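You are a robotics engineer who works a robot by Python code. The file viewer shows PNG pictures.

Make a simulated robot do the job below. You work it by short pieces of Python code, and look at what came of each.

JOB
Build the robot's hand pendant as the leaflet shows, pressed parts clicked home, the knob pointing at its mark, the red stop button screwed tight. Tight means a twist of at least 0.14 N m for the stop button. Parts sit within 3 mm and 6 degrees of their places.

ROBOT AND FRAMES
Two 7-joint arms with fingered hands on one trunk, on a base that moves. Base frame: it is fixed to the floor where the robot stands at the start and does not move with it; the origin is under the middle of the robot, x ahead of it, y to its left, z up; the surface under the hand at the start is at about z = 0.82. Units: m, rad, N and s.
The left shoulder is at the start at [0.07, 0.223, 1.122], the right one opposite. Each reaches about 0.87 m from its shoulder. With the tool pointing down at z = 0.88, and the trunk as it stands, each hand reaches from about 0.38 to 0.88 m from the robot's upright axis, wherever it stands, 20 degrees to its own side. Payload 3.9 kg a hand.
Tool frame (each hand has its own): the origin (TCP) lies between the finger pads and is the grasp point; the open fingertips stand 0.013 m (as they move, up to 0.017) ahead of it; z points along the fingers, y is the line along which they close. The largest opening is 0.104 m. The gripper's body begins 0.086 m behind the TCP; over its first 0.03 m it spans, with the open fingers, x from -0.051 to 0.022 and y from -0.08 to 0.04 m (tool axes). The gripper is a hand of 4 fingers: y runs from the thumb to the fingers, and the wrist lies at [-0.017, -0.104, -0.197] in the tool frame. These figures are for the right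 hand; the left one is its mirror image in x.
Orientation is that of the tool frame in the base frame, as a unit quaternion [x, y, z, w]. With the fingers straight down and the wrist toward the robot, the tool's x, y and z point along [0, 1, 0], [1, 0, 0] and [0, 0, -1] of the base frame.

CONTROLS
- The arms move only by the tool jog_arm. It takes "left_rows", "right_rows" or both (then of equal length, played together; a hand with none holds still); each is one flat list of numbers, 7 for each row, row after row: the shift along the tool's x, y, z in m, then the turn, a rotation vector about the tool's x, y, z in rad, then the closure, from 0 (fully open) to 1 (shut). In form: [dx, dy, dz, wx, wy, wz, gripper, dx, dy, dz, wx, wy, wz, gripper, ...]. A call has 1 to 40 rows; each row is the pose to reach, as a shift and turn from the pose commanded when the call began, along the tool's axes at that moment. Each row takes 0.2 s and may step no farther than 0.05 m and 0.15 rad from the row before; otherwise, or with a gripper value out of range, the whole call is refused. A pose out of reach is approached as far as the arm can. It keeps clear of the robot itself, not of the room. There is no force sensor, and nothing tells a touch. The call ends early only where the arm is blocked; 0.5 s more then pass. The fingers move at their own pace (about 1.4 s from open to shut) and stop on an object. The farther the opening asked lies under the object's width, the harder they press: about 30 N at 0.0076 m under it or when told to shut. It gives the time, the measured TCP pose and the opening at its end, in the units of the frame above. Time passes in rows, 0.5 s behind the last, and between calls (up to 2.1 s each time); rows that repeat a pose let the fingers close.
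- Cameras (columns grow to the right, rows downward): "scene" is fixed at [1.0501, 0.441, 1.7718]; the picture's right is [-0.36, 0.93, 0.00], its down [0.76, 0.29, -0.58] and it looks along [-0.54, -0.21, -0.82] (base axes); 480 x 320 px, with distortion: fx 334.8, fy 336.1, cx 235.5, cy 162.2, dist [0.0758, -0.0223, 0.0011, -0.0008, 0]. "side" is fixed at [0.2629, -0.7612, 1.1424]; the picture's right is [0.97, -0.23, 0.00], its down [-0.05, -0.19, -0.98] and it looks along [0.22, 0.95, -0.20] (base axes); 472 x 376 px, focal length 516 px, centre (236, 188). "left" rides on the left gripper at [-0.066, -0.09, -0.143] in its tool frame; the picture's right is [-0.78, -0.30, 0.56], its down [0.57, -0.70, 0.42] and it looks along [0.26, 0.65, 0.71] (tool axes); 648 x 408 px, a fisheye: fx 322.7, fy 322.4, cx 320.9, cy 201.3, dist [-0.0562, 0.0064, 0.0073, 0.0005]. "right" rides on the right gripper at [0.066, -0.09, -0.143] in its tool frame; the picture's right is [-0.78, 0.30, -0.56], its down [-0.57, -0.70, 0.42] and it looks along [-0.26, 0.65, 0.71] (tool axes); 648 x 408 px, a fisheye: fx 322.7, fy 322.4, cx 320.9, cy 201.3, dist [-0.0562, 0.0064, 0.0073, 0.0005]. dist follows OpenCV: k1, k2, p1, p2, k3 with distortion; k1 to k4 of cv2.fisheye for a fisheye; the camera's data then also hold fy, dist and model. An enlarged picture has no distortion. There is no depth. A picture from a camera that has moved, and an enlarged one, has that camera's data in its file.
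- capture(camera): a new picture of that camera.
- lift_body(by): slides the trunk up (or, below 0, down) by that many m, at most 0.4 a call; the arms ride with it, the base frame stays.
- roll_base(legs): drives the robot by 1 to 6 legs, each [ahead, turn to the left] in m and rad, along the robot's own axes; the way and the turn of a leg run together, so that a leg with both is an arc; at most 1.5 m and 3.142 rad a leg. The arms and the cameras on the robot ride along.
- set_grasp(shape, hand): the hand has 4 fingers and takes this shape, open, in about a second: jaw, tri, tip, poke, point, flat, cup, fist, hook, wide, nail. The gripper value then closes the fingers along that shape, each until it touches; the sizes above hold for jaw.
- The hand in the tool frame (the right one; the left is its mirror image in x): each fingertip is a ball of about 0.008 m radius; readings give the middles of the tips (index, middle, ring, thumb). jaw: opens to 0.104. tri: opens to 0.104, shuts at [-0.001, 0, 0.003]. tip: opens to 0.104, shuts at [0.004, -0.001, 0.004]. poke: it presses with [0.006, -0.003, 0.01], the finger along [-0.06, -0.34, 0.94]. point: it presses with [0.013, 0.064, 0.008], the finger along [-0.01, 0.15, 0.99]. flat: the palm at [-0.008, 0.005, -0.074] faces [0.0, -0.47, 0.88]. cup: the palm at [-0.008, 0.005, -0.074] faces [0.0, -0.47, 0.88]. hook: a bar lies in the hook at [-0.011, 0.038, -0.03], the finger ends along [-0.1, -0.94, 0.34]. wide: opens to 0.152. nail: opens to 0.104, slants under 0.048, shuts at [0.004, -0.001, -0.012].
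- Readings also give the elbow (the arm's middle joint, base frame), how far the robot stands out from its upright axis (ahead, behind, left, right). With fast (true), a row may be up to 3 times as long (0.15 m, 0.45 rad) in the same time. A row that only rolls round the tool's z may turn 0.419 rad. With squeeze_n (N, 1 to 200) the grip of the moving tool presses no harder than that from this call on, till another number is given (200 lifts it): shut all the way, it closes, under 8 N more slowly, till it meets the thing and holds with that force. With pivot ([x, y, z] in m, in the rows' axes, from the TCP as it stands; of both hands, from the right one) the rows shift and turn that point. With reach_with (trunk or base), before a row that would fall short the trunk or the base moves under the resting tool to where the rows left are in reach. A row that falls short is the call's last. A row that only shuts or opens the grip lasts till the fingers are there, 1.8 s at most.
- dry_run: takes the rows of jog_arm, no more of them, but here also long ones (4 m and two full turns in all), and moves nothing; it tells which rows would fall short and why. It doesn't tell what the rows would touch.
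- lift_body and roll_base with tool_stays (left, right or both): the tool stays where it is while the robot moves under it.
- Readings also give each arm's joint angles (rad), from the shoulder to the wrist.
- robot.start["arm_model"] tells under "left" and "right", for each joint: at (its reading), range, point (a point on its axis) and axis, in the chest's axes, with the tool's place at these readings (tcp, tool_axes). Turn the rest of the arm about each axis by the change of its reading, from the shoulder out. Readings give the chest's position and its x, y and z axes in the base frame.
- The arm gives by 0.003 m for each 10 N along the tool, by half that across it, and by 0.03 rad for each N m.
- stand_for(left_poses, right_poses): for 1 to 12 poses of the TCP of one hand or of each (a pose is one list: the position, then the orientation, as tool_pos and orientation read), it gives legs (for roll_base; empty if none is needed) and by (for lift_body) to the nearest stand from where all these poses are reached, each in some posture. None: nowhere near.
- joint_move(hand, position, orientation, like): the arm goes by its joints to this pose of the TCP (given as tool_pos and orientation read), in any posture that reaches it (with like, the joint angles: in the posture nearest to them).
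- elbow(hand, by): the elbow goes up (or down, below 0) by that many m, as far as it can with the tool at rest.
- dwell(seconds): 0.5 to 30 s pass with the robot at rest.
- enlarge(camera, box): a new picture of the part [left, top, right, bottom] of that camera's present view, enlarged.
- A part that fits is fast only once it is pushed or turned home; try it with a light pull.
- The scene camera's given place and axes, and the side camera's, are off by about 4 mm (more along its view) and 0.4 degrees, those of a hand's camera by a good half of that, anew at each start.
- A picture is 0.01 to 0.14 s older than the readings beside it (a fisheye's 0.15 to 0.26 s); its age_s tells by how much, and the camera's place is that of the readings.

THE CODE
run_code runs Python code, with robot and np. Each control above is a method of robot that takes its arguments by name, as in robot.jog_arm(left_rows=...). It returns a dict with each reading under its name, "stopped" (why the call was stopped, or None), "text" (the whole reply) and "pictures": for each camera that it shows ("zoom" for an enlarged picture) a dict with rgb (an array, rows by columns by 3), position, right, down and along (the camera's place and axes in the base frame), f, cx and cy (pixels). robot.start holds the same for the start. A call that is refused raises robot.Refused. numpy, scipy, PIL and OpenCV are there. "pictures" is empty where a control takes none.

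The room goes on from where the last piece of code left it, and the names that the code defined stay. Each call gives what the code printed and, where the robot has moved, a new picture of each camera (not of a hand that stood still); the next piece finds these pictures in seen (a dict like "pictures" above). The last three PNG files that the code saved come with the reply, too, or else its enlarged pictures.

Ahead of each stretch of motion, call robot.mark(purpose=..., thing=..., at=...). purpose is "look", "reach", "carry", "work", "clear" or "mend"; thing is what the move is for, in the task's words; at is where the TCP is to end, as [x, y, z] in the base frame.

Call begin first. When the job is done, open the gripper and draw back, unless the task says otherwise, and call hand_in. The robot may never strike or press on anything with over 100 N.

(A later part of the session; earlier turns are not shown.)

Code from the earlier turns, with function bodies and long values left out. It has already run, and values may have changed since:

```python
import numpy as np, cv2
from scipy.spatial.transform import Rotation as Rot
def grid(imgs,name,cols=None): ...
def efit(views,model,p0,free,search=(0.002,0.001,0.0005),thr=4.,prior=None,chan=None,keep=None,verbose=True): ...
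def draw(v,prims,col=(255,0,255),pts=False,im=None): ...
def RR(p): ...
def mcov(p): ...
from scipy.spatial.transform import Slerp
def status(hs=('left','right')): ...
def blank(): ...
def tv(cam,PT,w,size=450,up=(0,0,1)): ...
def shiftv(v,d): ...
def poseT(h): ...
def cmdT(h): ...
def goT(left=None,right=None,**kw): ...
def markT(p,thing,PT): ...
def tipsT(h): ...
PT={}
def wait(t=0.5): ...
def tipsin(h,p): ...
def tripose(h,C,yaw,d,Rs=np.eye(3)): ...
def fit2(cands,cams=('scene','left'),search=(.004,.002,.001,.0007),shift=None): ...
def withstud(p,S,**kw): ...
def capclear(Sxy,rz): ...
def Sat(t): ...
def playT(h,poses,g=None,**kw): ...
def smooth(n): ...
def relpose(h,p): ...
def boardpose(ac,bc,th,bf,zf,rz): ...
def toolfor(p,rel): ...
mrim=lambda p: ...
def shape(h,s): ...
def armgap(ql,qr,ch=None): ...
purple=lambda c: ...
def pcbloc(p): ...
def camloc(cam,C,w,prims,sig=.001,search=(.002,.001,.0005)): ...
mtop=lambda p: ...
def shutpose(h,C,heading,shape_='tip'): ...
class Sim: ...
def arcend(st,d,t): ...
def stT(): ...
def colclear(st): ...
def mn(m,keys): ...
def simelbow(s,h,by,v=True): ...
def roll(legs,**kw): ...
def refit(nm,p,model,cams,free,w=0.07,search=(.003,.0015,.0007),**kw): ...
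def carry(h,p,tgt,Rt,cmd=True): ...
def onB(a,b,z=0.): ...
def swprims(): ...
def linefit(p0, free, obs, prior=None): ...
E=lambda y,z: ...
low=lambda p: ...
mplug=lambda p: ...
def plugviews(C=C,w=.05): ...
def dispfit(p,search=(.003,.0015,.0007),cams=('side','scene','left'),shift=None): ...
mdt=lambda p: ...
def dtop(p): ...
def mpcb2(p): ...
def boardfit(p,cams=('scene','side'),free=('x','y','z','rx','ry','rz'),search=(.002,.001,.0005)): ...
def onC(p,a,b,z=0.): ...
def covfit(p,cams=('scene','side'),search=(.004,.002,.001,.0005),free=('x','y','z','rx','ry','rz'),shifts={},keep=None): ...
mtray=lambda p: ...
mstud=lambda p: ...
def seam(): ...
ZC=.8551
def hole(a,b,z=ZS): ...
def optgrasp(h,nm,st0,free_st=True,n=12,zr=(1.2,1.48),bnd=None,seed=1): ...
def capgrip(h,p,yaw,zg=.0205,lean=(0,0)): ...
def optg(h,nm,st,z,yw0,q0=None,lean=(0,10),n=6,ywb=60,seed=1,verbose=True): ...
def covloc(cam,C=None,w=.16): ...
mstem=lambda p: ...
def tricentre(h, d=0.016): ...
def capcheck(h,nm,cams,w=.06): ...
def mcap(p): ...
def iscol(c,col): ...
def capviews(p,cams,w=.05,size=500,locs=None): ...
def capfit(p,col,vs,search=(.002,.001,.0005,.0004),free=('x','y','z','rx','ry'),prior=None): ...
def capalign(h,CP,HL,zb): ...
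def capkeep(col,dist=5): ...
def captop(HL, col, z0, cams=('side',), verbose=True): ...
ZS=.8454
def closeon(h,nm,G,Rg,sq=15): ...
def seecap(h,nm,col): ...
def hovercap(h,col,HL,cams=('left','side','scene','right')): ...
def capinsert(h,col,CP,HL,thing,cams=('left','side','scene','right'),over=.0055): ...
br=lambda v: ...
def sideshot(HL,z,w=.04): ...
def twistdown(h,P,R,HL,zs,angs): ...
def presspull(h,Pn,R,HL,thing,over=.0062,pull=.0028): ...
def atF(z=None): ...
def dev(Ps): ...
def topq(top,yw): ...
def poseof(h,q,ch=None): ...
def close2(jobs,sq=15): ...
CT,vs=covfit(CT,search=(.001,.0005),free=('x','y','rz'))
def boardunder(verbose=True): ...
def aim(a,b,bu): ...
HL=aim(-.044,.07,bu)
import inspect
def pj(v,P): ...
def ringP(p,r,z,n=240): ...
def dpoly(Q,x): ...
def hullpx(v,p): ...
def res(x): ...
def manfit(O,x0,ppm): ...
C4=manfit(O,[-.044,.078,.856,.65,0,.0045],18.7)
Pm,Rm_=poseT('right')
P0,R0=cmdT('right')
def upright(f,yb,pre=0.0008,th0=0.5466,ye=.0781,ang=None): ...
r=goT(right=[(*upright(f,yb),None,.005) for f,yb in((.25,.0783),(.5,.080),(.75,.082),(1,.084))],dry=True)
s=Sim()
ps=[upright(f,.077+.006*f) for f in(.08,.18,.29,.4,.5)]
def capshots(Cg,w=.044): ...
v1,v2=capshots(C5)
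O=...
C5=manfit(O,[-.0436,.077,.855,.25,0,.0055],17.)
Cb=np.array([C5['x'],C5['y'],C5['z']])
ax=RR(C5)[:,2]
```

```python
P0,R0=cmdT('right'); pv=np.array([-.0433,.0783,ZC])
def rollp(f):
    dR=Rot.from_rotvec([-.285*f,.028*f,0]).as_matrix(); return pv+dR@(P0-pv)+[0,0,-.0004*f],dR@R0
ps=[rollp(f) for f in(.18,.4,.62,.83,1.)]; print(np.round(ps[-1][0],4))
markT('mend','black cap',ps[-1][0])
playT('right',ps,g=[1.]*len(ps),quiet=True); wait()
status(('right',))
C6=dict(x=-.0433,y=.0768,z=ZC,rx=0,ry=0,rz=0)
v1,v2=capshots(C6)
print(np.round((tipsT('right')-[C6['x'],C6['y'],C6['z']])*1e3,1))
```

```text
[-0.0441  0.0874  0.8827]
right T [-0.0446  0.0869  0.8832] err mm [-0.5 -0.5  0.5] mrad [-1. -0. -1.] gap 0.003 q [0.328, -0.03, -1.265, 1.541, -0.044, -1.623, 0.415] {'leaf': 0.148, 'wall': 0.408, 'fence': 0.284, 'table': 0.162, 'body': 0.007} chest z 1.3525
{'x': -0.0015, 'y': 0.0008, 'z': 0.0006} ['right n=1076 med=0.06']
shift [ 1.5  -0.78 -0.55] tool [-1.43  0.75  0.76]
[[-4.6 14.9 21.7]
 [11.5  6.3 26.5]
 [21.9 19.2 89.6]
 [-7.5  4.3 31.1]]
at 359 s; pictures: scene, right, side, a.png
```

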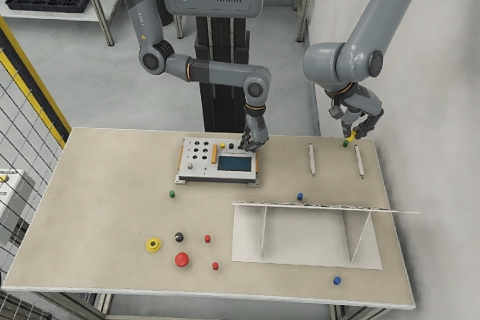

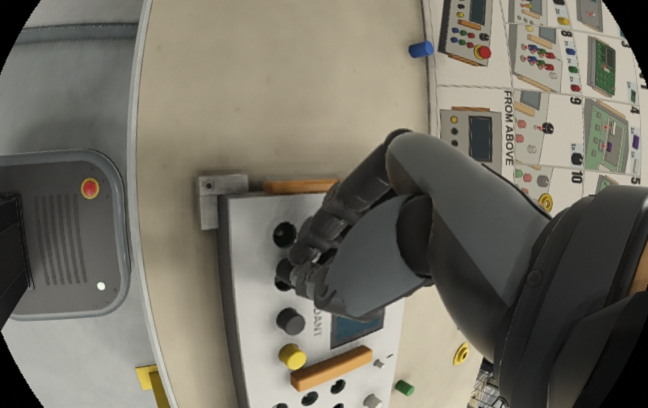

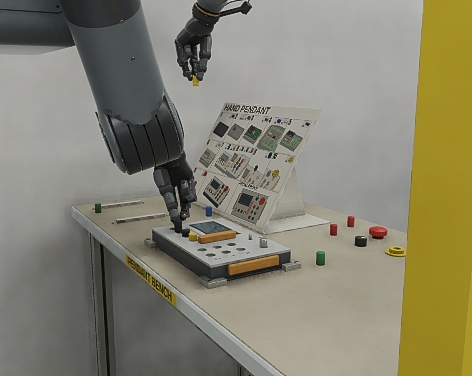

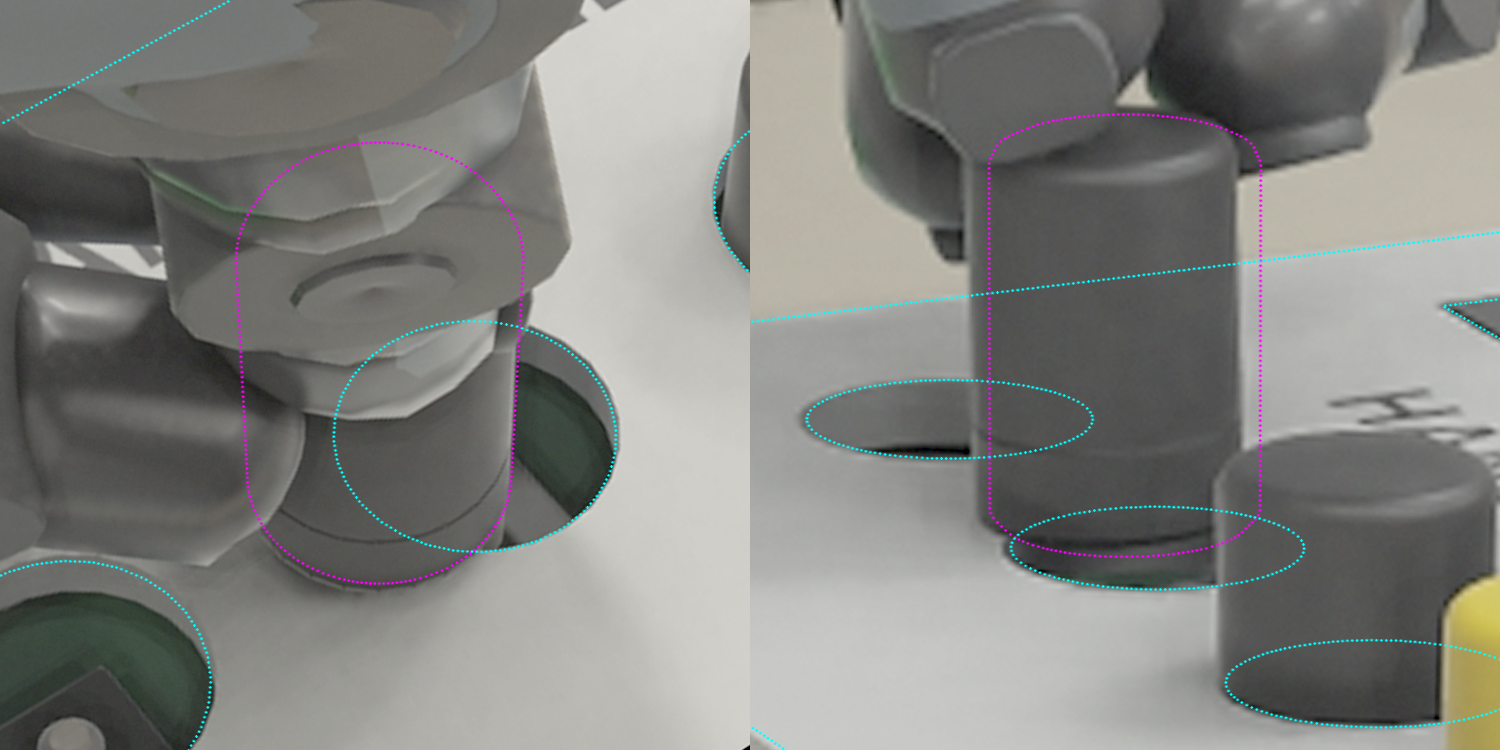

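```python
P0,R0=cmdT('right')
ps=[(P0+np.array([.0052,.0028,0])*f+[0,0,-.0005*min(1,2*f)],R0) for f in(.25,.5,.75,1.)]
markT('mend','black cap',ps[-1][0])
playT('right',ps,g=[1.]*len(ps),quiet=True); wait()
status(('right',))
C6=dict(x=-.0402,y=.0795,z=ZC,rx=0,ry=0,rz=0)
v1,v2=capshots(C6)
print(np.round((tipsT('right')-[C6['x'],C6['y'],C6['z']])*1e3,1))
```

```text
right T [-0.0388  0.0914  0.8829] err mm [0.1 1.2 0.7] mrad [0. 2. 0.] gap 0.0031 q [0.389, -0.016, -1.292, 1.532, 0.021, -1.618, 0.457] {'leaf': 0.146, 'wall': 0.408, 'fence': 0.284, 'table': 0.165, 'body': 0.012} chest z 1.354
{'x': -0.0012, 'y': 0.0004, 'z': 0.0001} ['right n=1083 med=0.04']
shift [ 1.18 -0.45 -0.14] tool [-1.11  0.56  0.25]
[[-1.9 16.7 21.4]
 [14.2  8.1 26.1]
 [24.8 21.  89.3]
 [-5.4  4.8 30.9]]
at 361 s; pictures: scene, right, side, a.png
```

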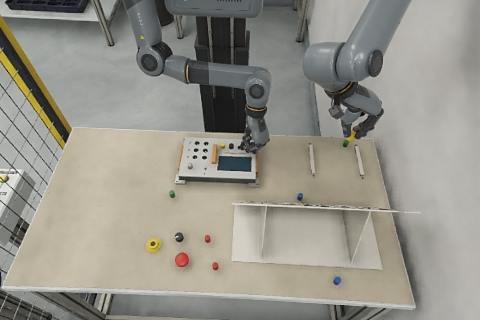

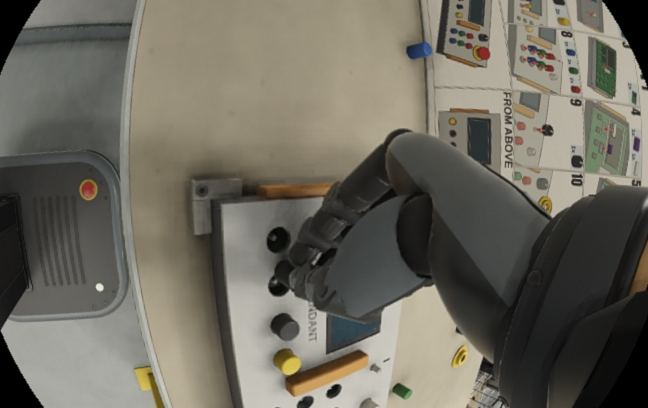

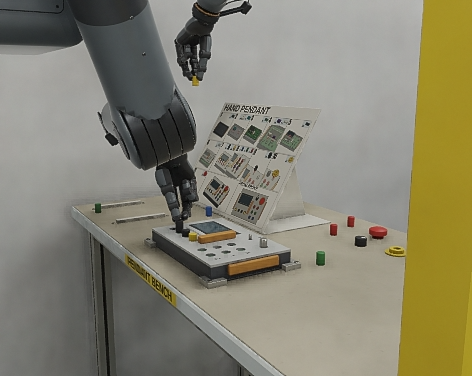

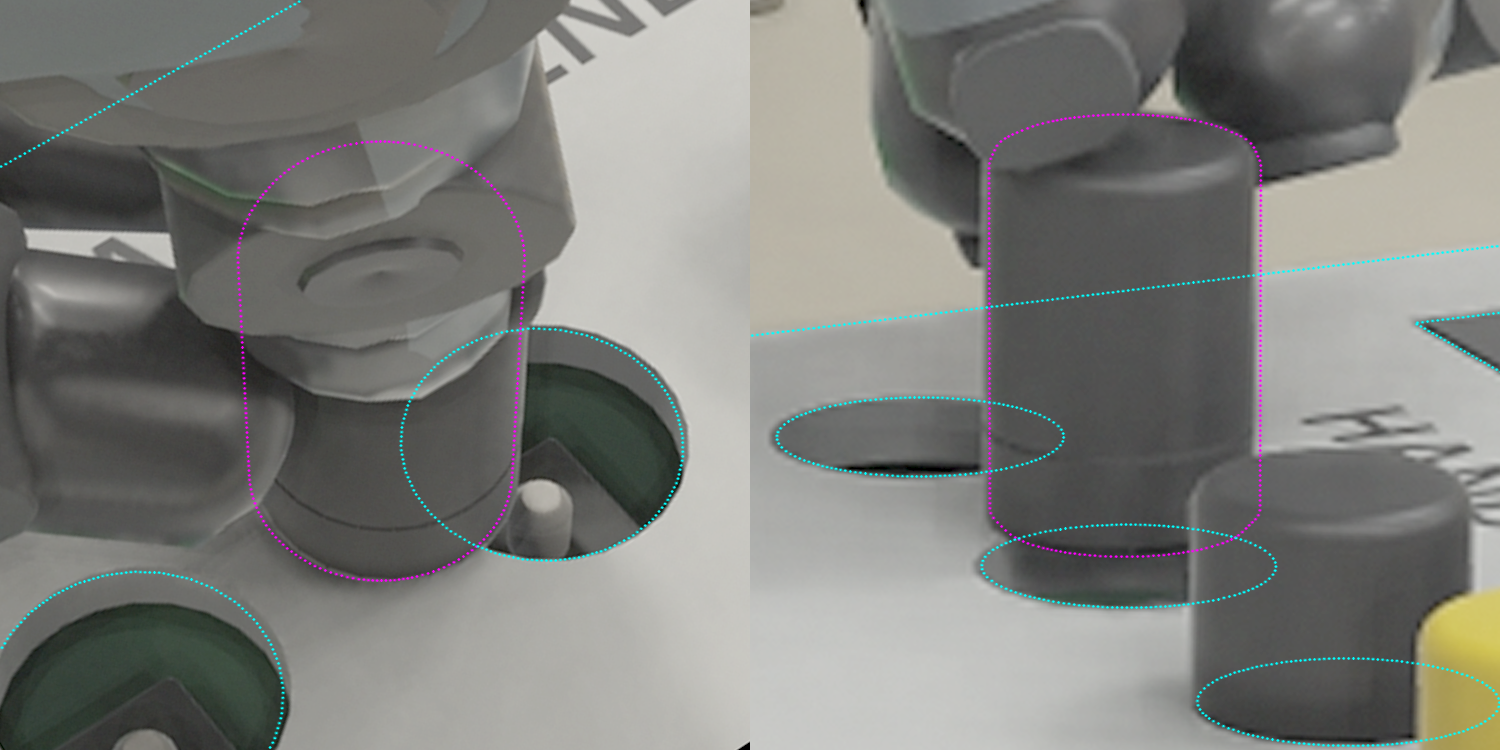

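```python
C6=efit([v1,v2],mcap,C6,['x','y'],search=(.0012,.0005),keep=capkeep('blk'),thr=2.5)
PT['blkF']=dict(C6); ZG=.0222
G,Rg=capgrip('right',C6,48,zg=ZG); print(G)
P0,R0=cmdT('right'); Rh=Slerp([0,1],Rot.from_matrix([R0,Rg]))
markT('mend','black cap',G)
ps=[(P0+[.001,.002,.003],R0),(P0+[.002,.004,.009],R0),(P0+[.001,.003,.015],Rh(.12).as_matrix()),(G+[0,.008,.020],Rh(.35).as_matrix()),(G+[0,.005,.020],Rh(.6).as_matrix()),(G+[0,.002,.018],Rh(.83).as_matrix()),(G+[0,0,.014],Rg),(G+[0,0,.008],Rg),(G+[0,0,.002],Rg),(G,Rg)]
playT('right',ps,g=[1,1,.85,.72,.7,.7,.7,.7,.7,.7],quiet=True); wait()
status(('right',)); print(tipsin('right',C6)[[0,1,3]].tolist(), np.round((tricentre('right')-[C6['x'],C6['y'],C6['z']+ZG])*1e3,1))
v1,v2=capshots(C6)
```

```text
{'x': -0.0401, 'y': 0.0804} ['right n=3 med=0.21', 'side n=109 med=0.03']
[-0.0421  0.08    0.8808]
right T [-0.0422  0.0805  0.8793] err mm [-0.   0.6 -1.5] mrad [ 3. -0. -2.] gap 0.0291 q [0.126, 0.344, -1.208, 1.881, -0.066, -0.997, 0.499] {'leaf': 0.152, 'wall': 0.452, 'fence': 0.192, 'table': 0.152, 'body': 0.063} chest z 1.3518
[[7.0, 24.5, 21.0], [22.2, 10.9, 20.7], [-18.3, -17.9, 20.6]] [-0.6  1.3 -1.4]
{'x': -0.0013, 'y': 0.0006, 'z': 0.0005} ['right n=964 med=0.06']
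shift [ 1.3  -0.56 -0.51] tool [-1.34  0.44  0.51]
at 363 s; pictures: scene, right, side, a.png
```

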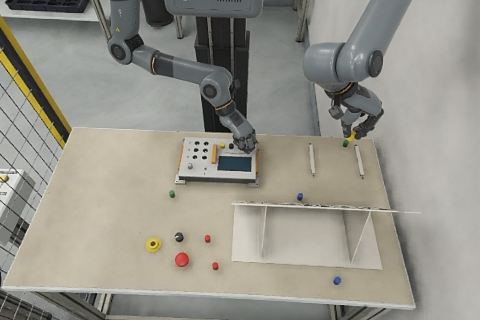

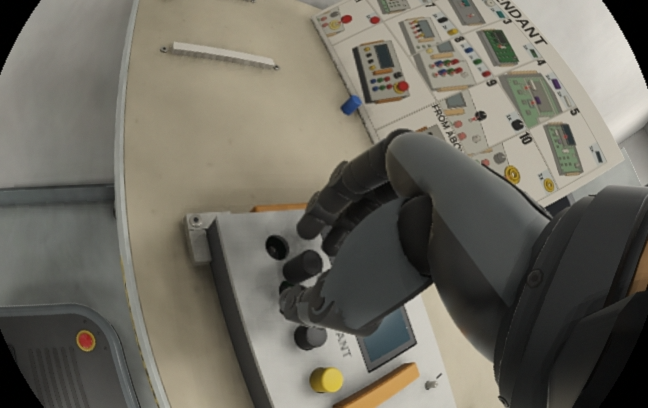

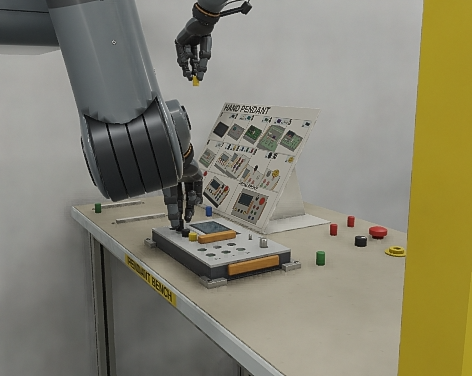

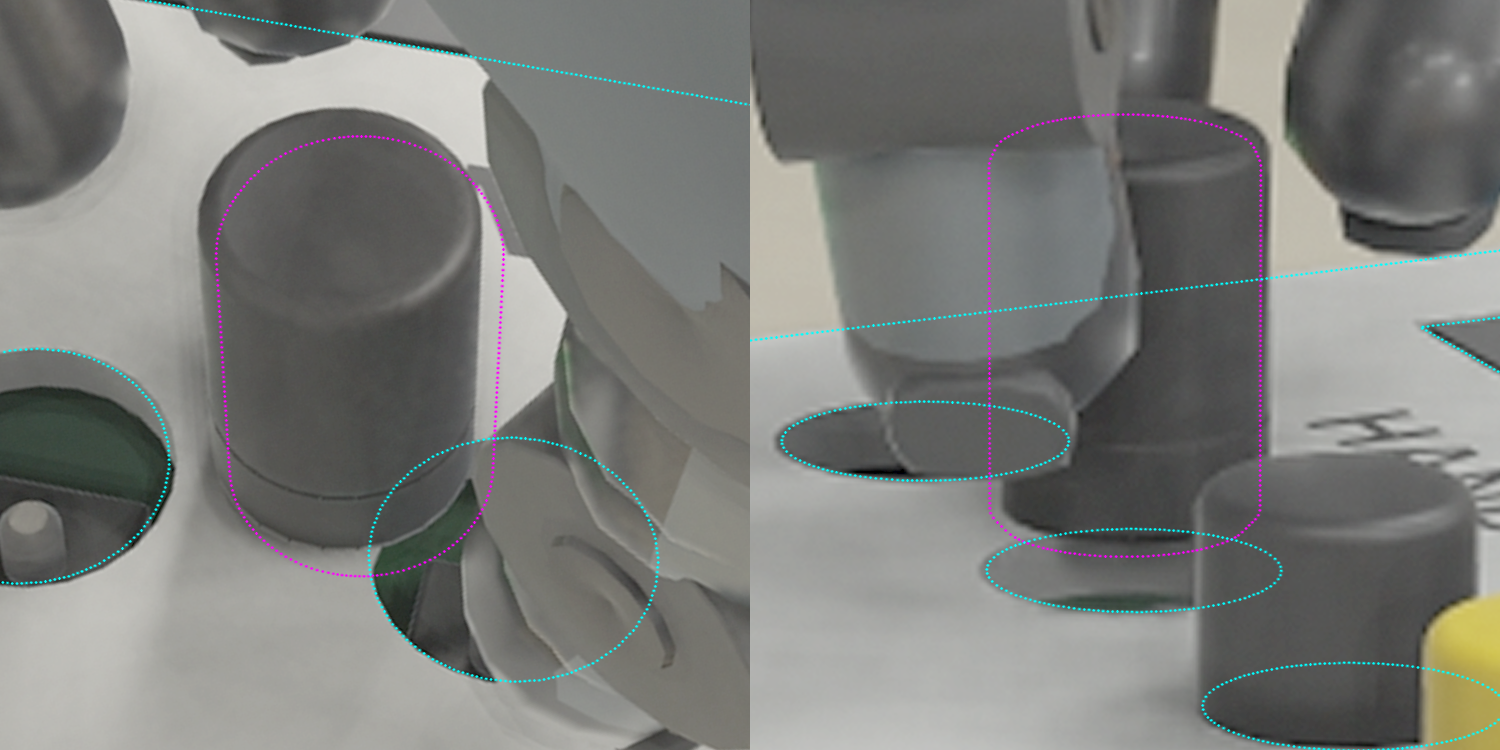

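```python
C6=efit([v1,v2],mcap,dict(C6,x=C6['x']+.0016,y=C6['y']+.0016),['x','y'],search=(.0012,.0005),keep=capkeep('blk'),thr=2.5)
PT['blkF']=dict(C6); im0=draw(v1,mcap(C6),im=br(v1))
G,Rg=capgrip('right',C6,48,zg=ZG); print(G)
closeon('right','blkF',G,Rg,sq=12)
status(('right',)); wait()
v1,v2=capshots(C6); print(np.round(tricentre('right'),4))
```

```text
{'x': -0.0388, 'y': 0.0819} ['right n=176 med=0.10', 'side n=96 med=0.05']
[-0.0408  0.0814  0.8808]
off mm [-1.6 -0.5 -1.5]
right gap 0.0058 [[7.9, 11.0, 5.0], [-11.3, 10.2, 3.8], [-29.6, -7.4, -56.4], [-0.2, -13.7, 4.0]]
[[0.7, 12.7, 22.0], [14.4, -0.7, 23.2], [-9.8, -11.0, 22.5]]
right T [-0.0397  0.0811  0.8819] err mm [ 1.2  0.7 -0. ] mrad [ 3. -0. -2.] gap 0.0058 q [0.129, 0.342, -1.206, 1.883, -0.063, -1.0, 0.497] {'leaf': 0.152, 'wall': 0.451, 'fence': 0.193, 'table': 0.154, 'body': 0.062} chest z 1.3518
{'x': -0.0004, 'y': -0.0, 'z': -0.0004} ['right n=973 med=0.05']
shift [0.4  0.03 0.38] tool [-0.28  0.3  -0.38]
[-0.0387  0.0802  0.8777]
at 366 s; pictures: scene, right, side, a.png
```

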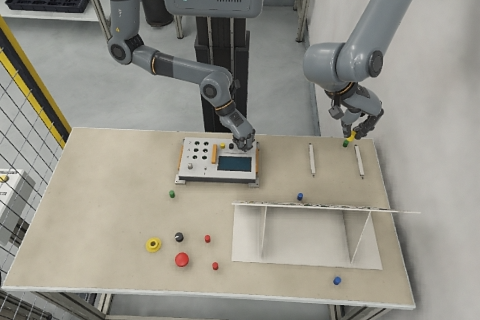

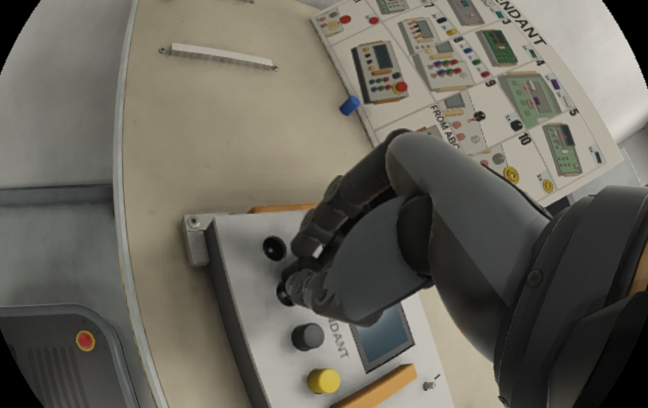

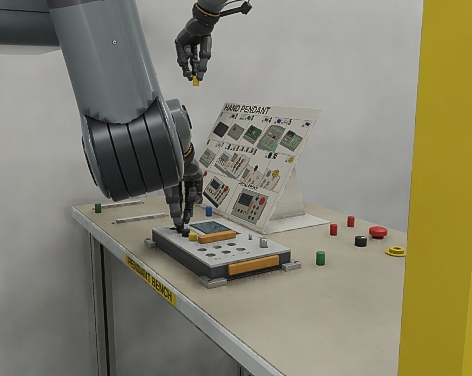

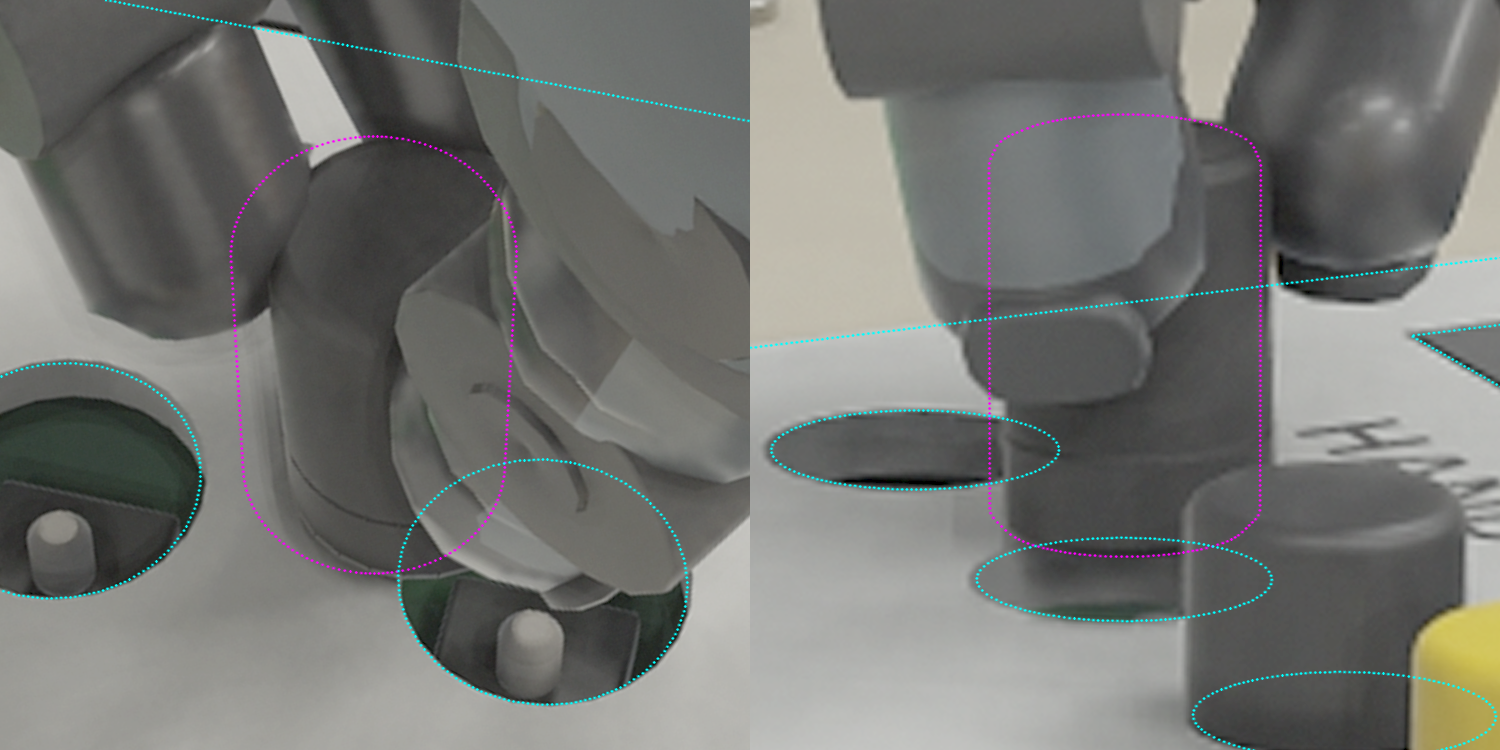

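```python
O=[(v1,'bot',[(305,530),(345,563),(390,575),(440,577)]),
   (v1,'seam',[(292,460),(330,505),(400,526)]),
   (v1,'hull',[(272,300),(280,400),(314,168),(350,144),(400,138),(480,152)]),
   (v2,'hull',[(1006-750,420),(1006-750,510),(1268-750,170),(1272-750,420),(1200-750,120),(1250-750,135)]),
   (v2,'seam',[(1100-750,453),(1200-750,452)])]
C7=manfit(O,[-.0386,.0797,.855,0,0,.0055],17.)
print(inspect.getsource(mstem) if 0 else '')
print(pj(v1,[[HL['x'],HL['y'],ZS+.0039],[-.0452,.0705,ZS+.0039],[-.0442,.0702,ZS+.0039]]))
im=draw(v1,mcov(CT),(0,255,255),im=draw(v1,mcap(C7),im=br(v1)))
grid([im,draw(v2,mcap(C7),im=br(v2))],'a.png',2)
print(np.round((tipsT('right')-[C7['x'],C7['y'],C7['z']])*1e3,1))
```

```text
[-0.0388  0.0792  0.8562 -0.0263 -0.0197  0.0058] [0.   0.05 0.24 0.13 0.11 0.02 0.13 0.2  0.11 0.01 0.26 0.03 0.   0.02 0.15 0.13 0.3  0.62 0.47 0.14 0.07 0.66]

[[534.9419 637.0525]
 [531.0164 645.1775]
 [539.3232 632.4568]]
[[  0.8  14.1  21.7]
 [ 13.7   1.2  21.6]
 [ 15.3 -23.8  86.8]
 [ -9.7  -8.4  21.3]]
at 366 s; pictures: a.png
```

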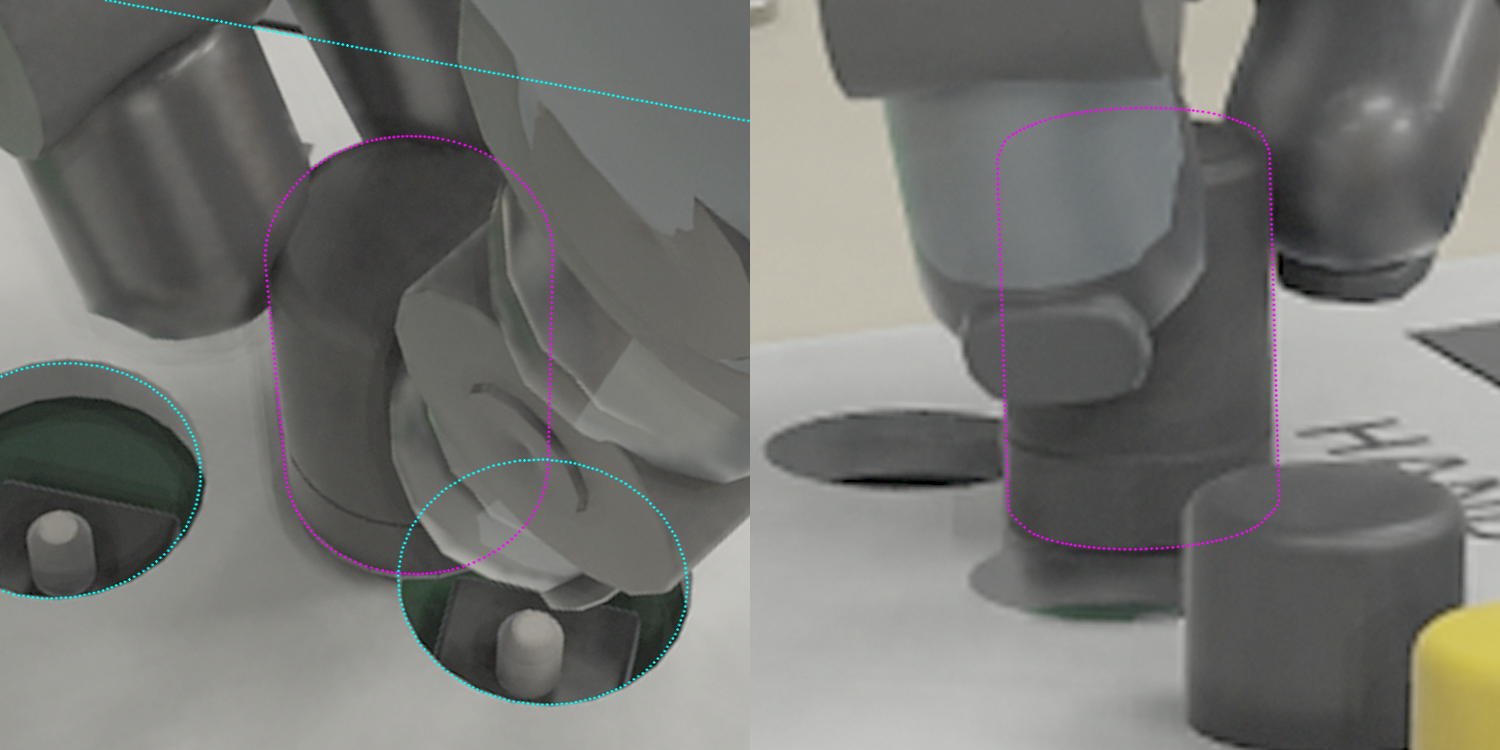

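```python
C7=dict(x=-.0386,y=.0793,z=.8554,rx=-.01,ry=-.01,rz=0)
def camrel(h,v,p):
    Pm,Rm=poseT(h); return Rm.T@(np.array([p['x'],p['y'],p['z']])-np.array(v['position']))
def capby(h,v,o):
    Pm,Rm=poseT(h); return np.array(v['position'])+Rm@o
oc=camrel('right',v1,C7)
Pm,Rm_=poseT('right'); P0,R0=cmdT('right')
Pq=Pm+[HL['x']-C7['x'],HL['y']-C7['y'],.0018]; Rq=R0
markT('carry','black cap',Pq)
playT('right',[(P0+[.0005,0,.0022],R0),((P0+Pq)/2+[0,0,.0016],R0),(Pq+[0,0,.0004],R0),(Pq,R0)],g=[1.]*4,quiet=True); wait()
status(('right',))
Cg=dict(C7,x=HL['x'],y=HL['y'],z=.857,rx=0,ry=0)
v1,v2=capshots(Cg,.036); c=capby('right',v1,oc); print('by cam',np.round((c-[HL['x'],HL['y'],ZC])*1e3,2))
```

```text
right T [-0.0453  0.0718  0.8822] err mm [ 0.2 -0.4 -1.3] mrad [ 3. -0. -2.] gap 0.0069 q [0.112, 0.372, -1.203, 1.918, -0.065, -1.002, 0.494] {'leaf': 0.157, 'wall': 0.461, 'fence': 0.185, 'table': 0.156, 'body': 0.06} chest z 1.3518
{'x': -0.0005, 'y': -0.0008, 'z': 0.0005} ['right n=986 med=0.05']
shift [ 0.48  0.84 -0.49] tool [0.2  0.94 0.51]
by cam [ 1.47 -0.04  1.63]
at 367 s; pictures: scene, right, side, a.png
```

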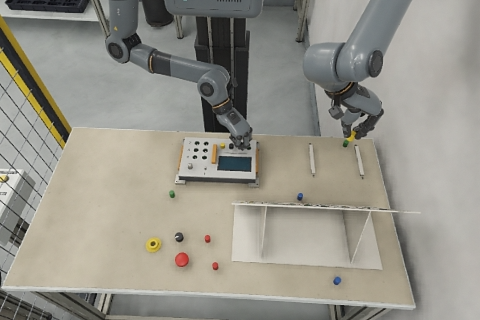

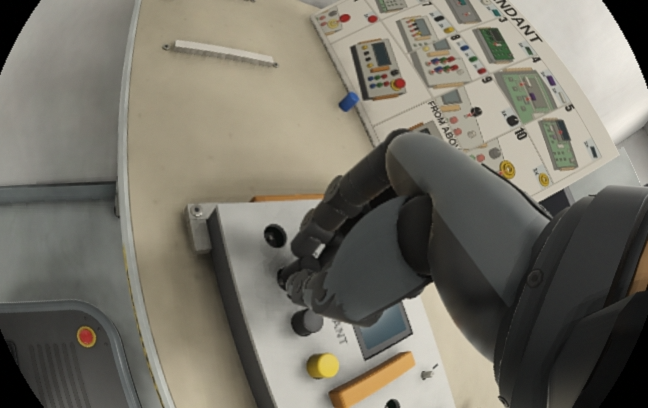

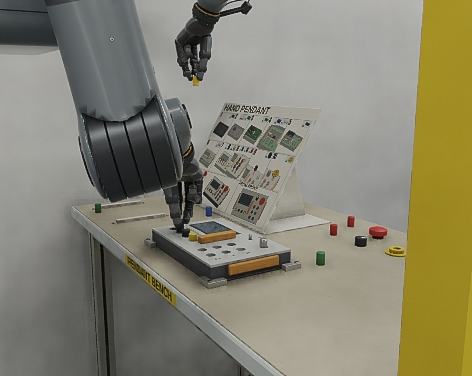

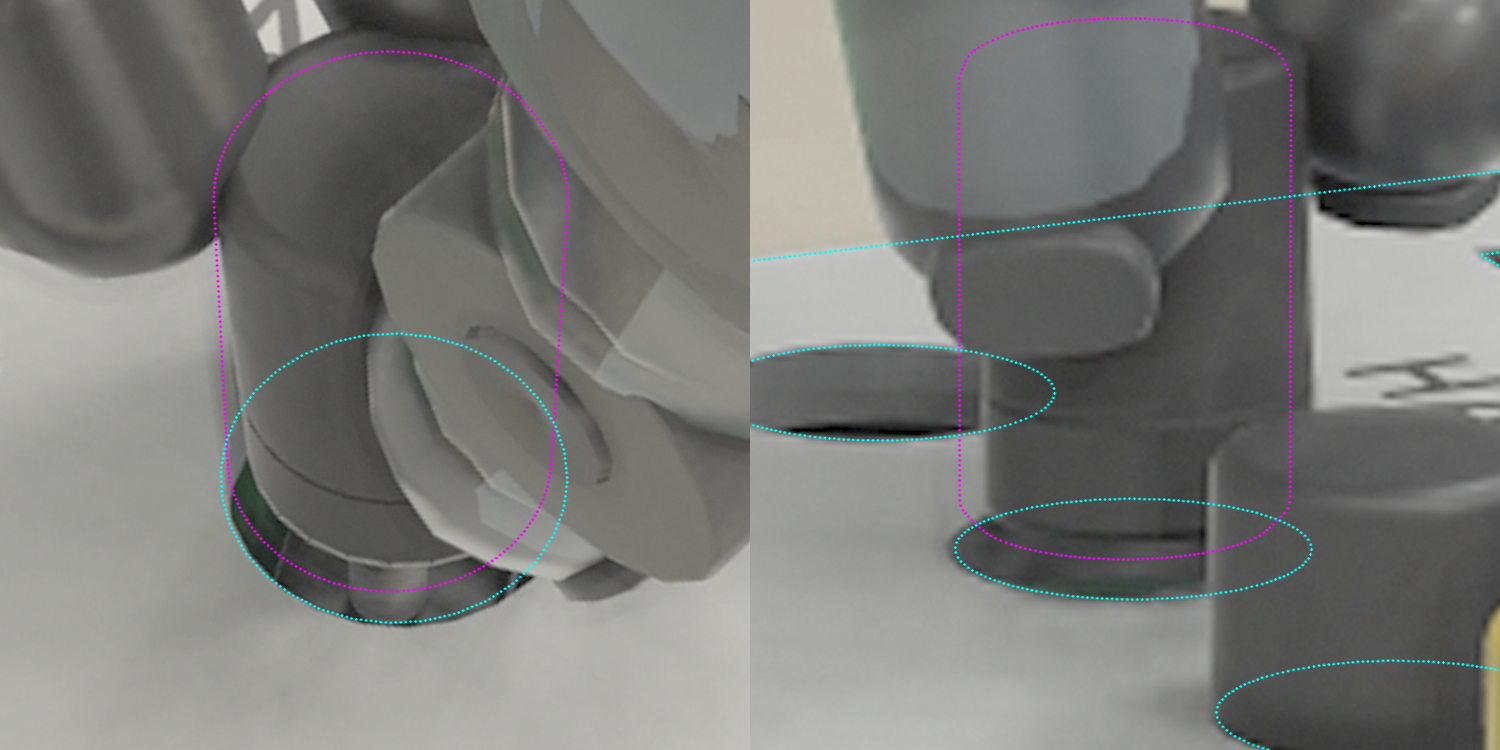

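```python
O=[(v1,'bot',[(256,475),(280,521),(315,547),(360,562),(420,564),(470,555)]),
   (v1,'seam',[(248,420),(280,463),(340,497),(400,503)]),
   (v1,'hull',[(222,250),(235,350),(268,72),(310,40),(380,30),(470,45)]),
   (v2,'hull',[(982-750,400),(986-750,490),(1306-750,200),(1310-750,400)]),
   (v2,'bot',[(1030-750,525),(1100-750,536),(1190-750,534)]),
   (v2,'seam',[(1030-750,416),(1100-750,426),(1200-750,425)])]
C8=manfit(O,[-.0436,.0697,.8575,0,0,.0055],20.8)
print(np.round((np.array([C8['x'],C8['y'],C8['z']])-[HL['x'],HL['y'],ZC])*1e3,2))
grid([draw(v,mcov(CT),(0,255,255),im=draw(v,mcap(C8),im=br(v))) for v in (v1,v2)],'a.png',2)
```

```text
[-0.0432  0.07    0.8584 -0.0146 -0.0474  0.0055] [0.24 0.06 0.07 0.02 0.12 0.02 0.07 0.1  0.14 0.31 0.07 0.08 0.04 0.2  0.17 0.28 0.08 0.12 0.03 0.25 0.03 0.01 0.05 0.06 0.01 0.18 0.49]
[ 1.34 -0.41  3.29]
at 367 s; pictures: a.png
```

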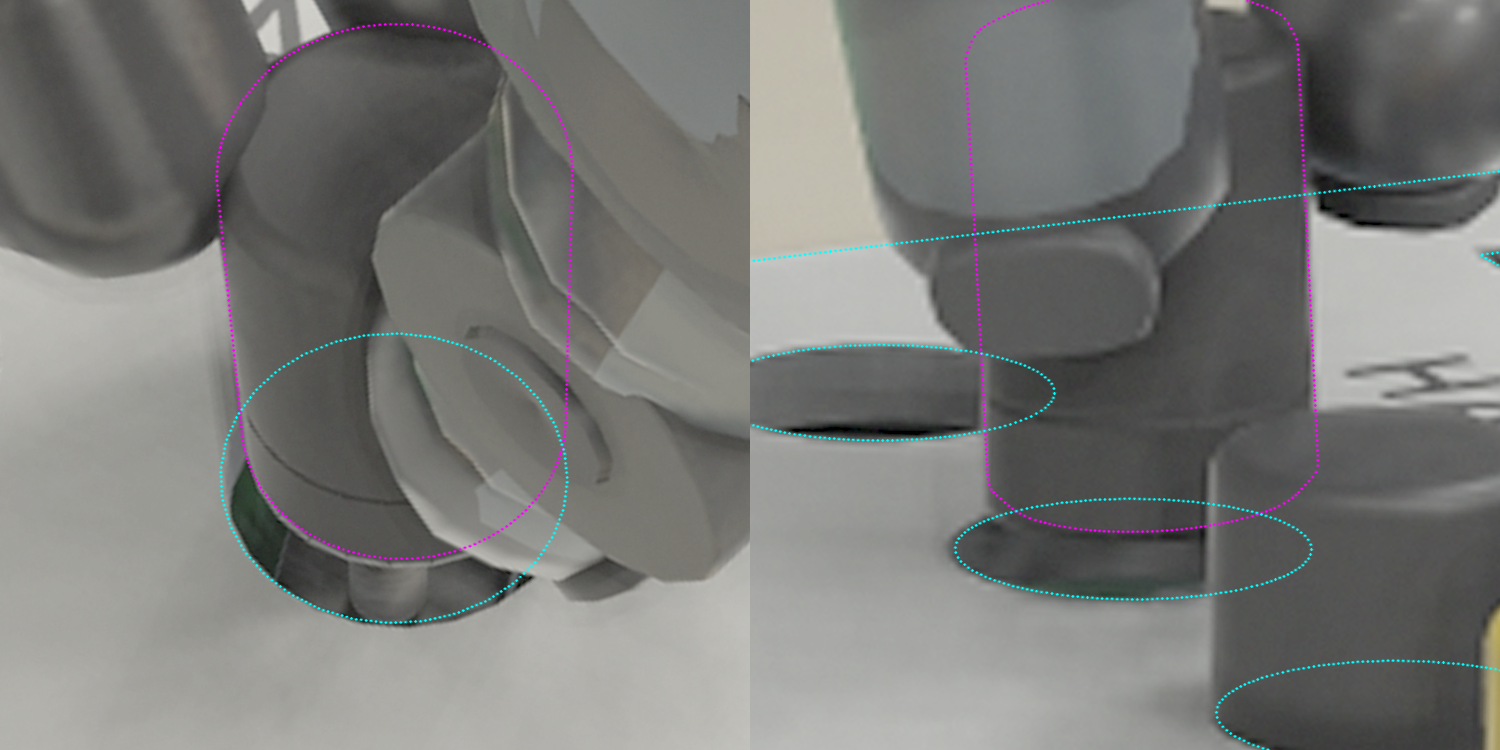

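```python
C8=dict(C8,y=C8['y']+.0002,z=.8582,ry=-.035,rx=-.015)
Pq,Rq=capalign('right',C8,HL,ZC+.001); print(Pq,cmdT('right')[0])
markT('work','black cap',Pq+[0,0,-.003])
playT('right',[(Pq+[0,0,.001],Rq),(Pq,Rq),(Pq+[0,0,-.0013],Rq),(Pq+[0,0,-.0026],Rq)],g=[1.]*4,quiet=True); wait()
status(('right',))
Cg=dict(x=HL['x'],y=HL['y'],z=ZC-.0016,rx=0,ry=0,rz=0)
v1,v2=capshots(Cg,.036)
```

```text
[-0.0459  0.072   0.8815] [-0.0455  0.0721  0.8835]
right T [-0.0455  0.072   0.8785] err mm [ 0.4 -0.  -0.4] mrad [-1. -4.  1.] gap 0.0061 q [0.117, 0.372, -1.194, 1.909, -0.019, -0.993, 0.487] {'leaf': 0.154, 'wall': 0.46, 'fence': 0.185, 'table': 0.154, 'body': 0.061} chest z 1.3518
{'x': -0.0018, 'y': 0.0011, 'z': 0.0001} ['right n=993 med=0.04']
shift [ 1.83 -1.15 -0.09] tool [-2.13  0.37  0.03]
at 369 s; pictures: scene, right, side, a.png
```

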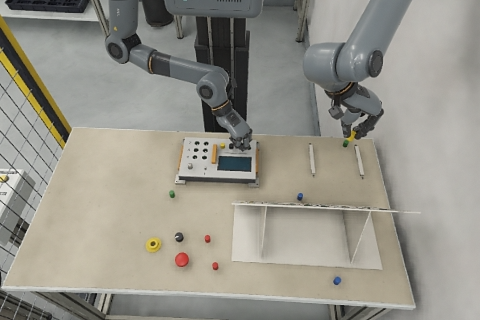

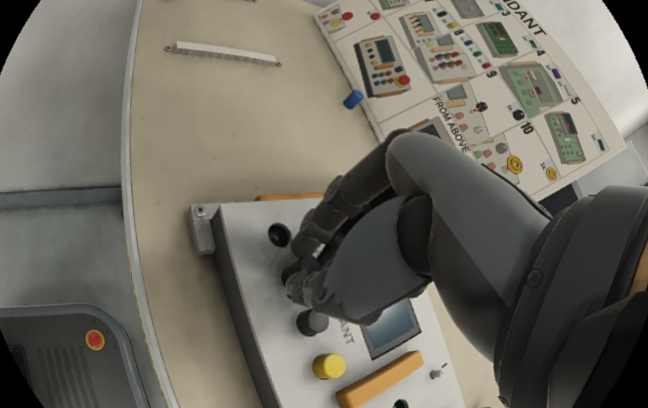

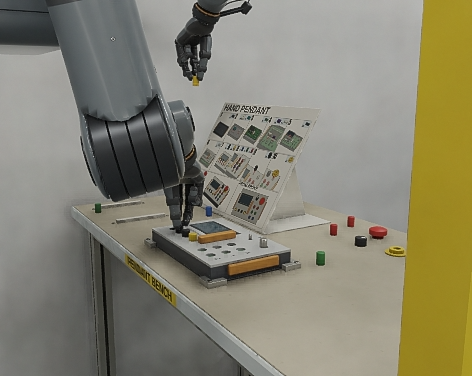

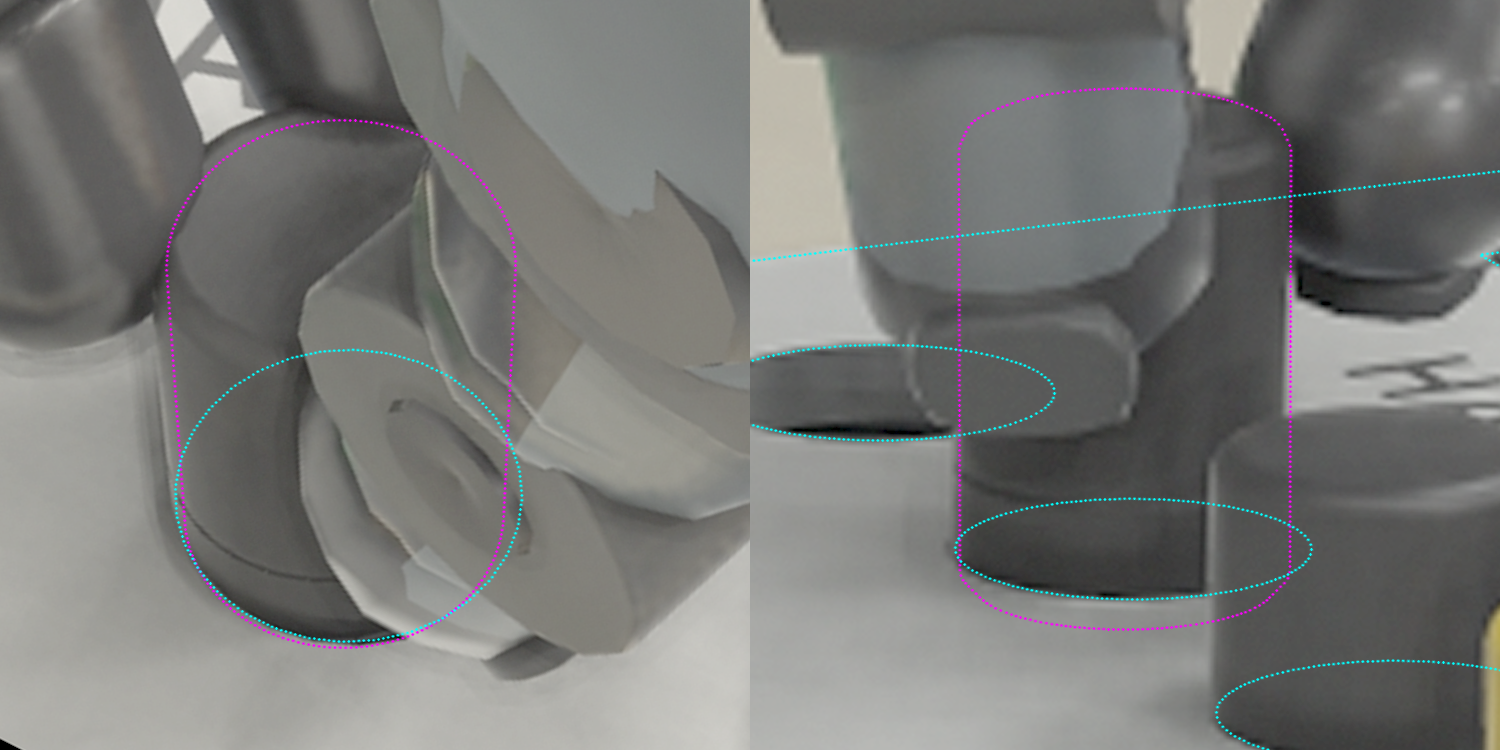

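```python
P0,R0=cmdT('right'); P1=P0+[.0001,-.0003,0]; Pn=P1+[0,0,ZS-(ZC-.0016)]; print(Pn)
markT('work','black cap',Pn)
twistdown('right',P1,R0,HL,[-.002,-.004,-.0055,-.007,-.0085,-.0095],[0,3,7,2,-4,0]); wait()
print('tips',np.round((tipsT('right')[[0,1,3],2]-ZC)*1e3,1))
v1,v2=capshots(dict(Cg,z=ZS),.036)
```

```text
[-0.0458  0.0717  0.8708]
right T [-0.0445  0.0717  0.8718] err mm [1.3 0.1 2.4] mrad [ 0.  2. -1.] gap 0.0067 q [0.127, 0.374, -1.199, 1.885, -0.012, -0.97, 0.497] {'leaf': 0.149, 'wall': 0.461, 'fence': 0.183, 'table': 0.147, 'body': 0.066} chest z 1.3516
tips [13.2 13.1 13.6]
{'x': -0.0006, 'y': -0.0006, 'z': 0.0} ['right n=1017 med=0.05']
shift [ 0.65  0.6  -0.  ] tool [-0.08  0.88  0.01]
at 371 s; pictures: scene, right, side, a.png
```

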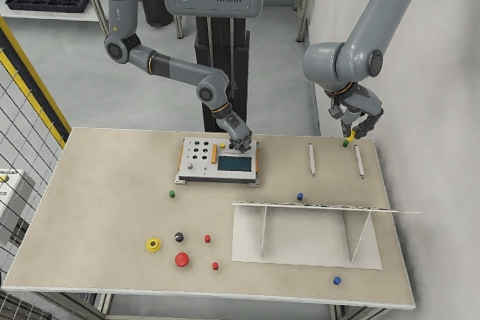

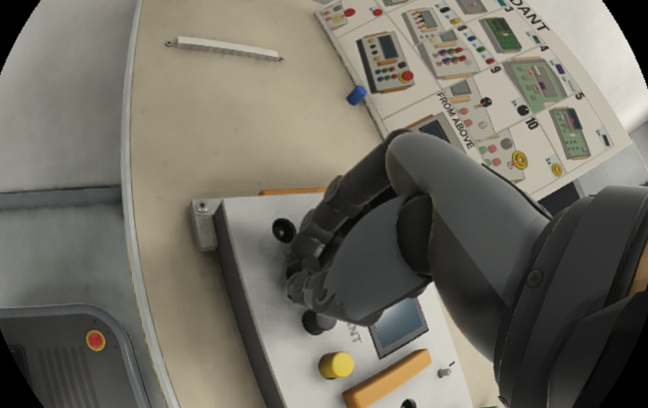

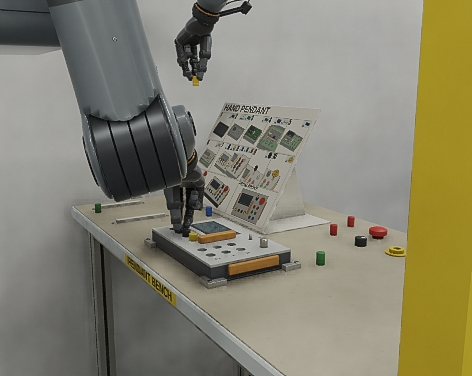

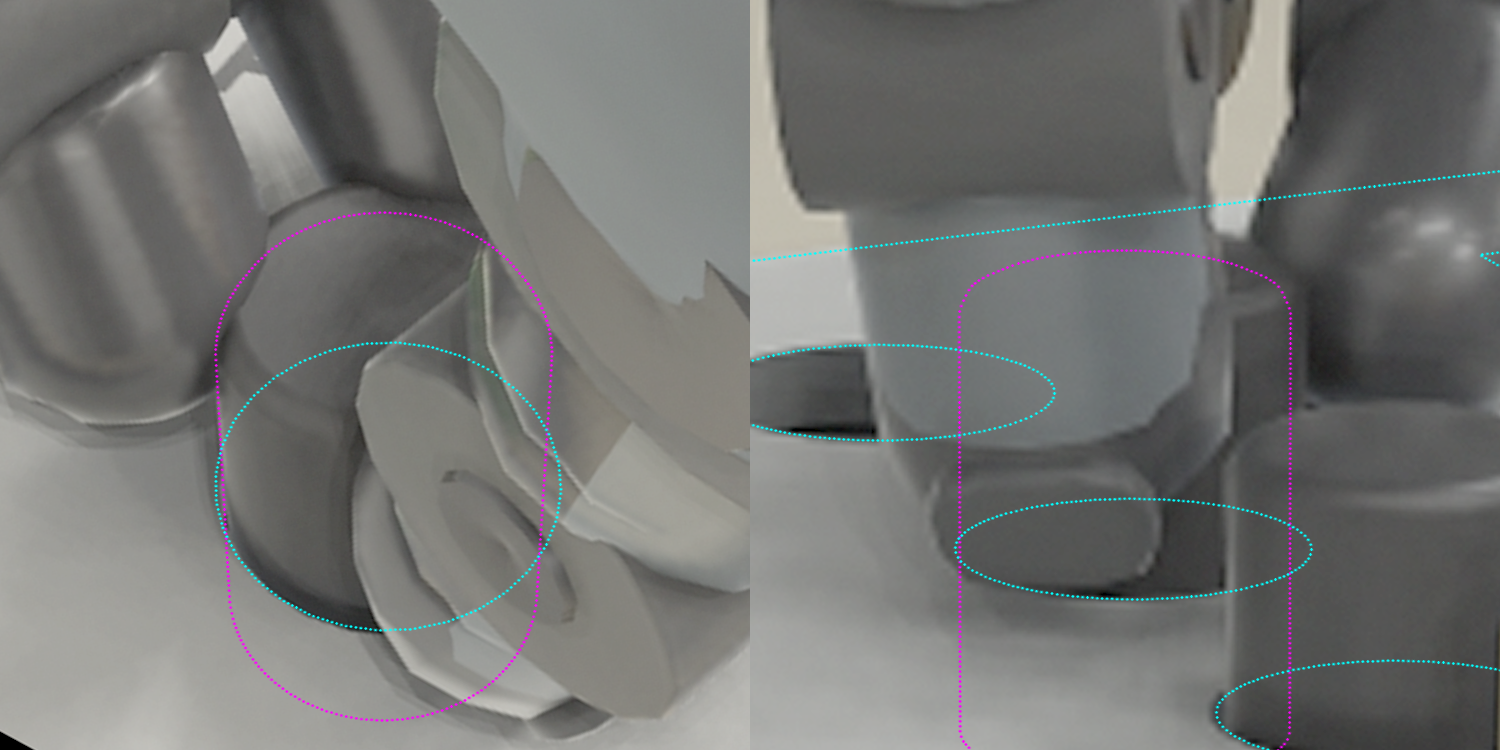

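```python
Pn2=Pn+[-.0004,0,0]
markT('work','black cap',Pn2)
playT('right',[(Pn2+[0,0,-z],R0) for z in(.0035,.0052,.0062,.0062)],g=[1.]*4); i1=sideshot(HL,ZS); z1=poseT('right')[0][2]; print('tips',np.round((tipsT('right')[[0,1,3],2]-ZC)*1e3,1))
playT('right',[(Pn2+[0,0,z],R0) for z in(-.003,0,.0014,.0022)],g=[1.]*4); i2=sideshot(HL,ZS); print('hand rose %.1f mm'%((poseT('right')[0][2]-z1)*1e3),'tips',np.round((tipsT('right')[[0,1,3],2]-ZC)*1e3,1))
grid([i1,i2],'a.png',2)
```

```text
right T [-0.0446  0.0721  0.8708] err mm [1.6 0.4 6.2] mrad [ 7. -2. -1.] gap 0.0049 q [0.124, 0.374, -1.199, 1.88, -0.016, -0.958, 0.499] {'leaf': 0.15, 'wall': 0.46, 'fence': 0.185, 'table': 0.146, 'body': 0.066} chest z 1.3526
tips [12.3 11.2 12.4]
right T [-0.0441  0.0718  0.8713] err mm [ 2.1  0.1 -1.7] mrad [ 1.  4. -1.] gap 0.0036 q [0.124, 0.377, -1.199, 1.89, -0.01, -0.972, 0.496] {'leaf': 0.15, 'wall': 0.462, 'fence': 0.183, 'table': 0.146, 'body': 0.065} chest z 1.3507
hand rose 0.5 mm tips [12.8 12.2 13.9]
at 373 s; pictures: scene, right, side, a.png
```

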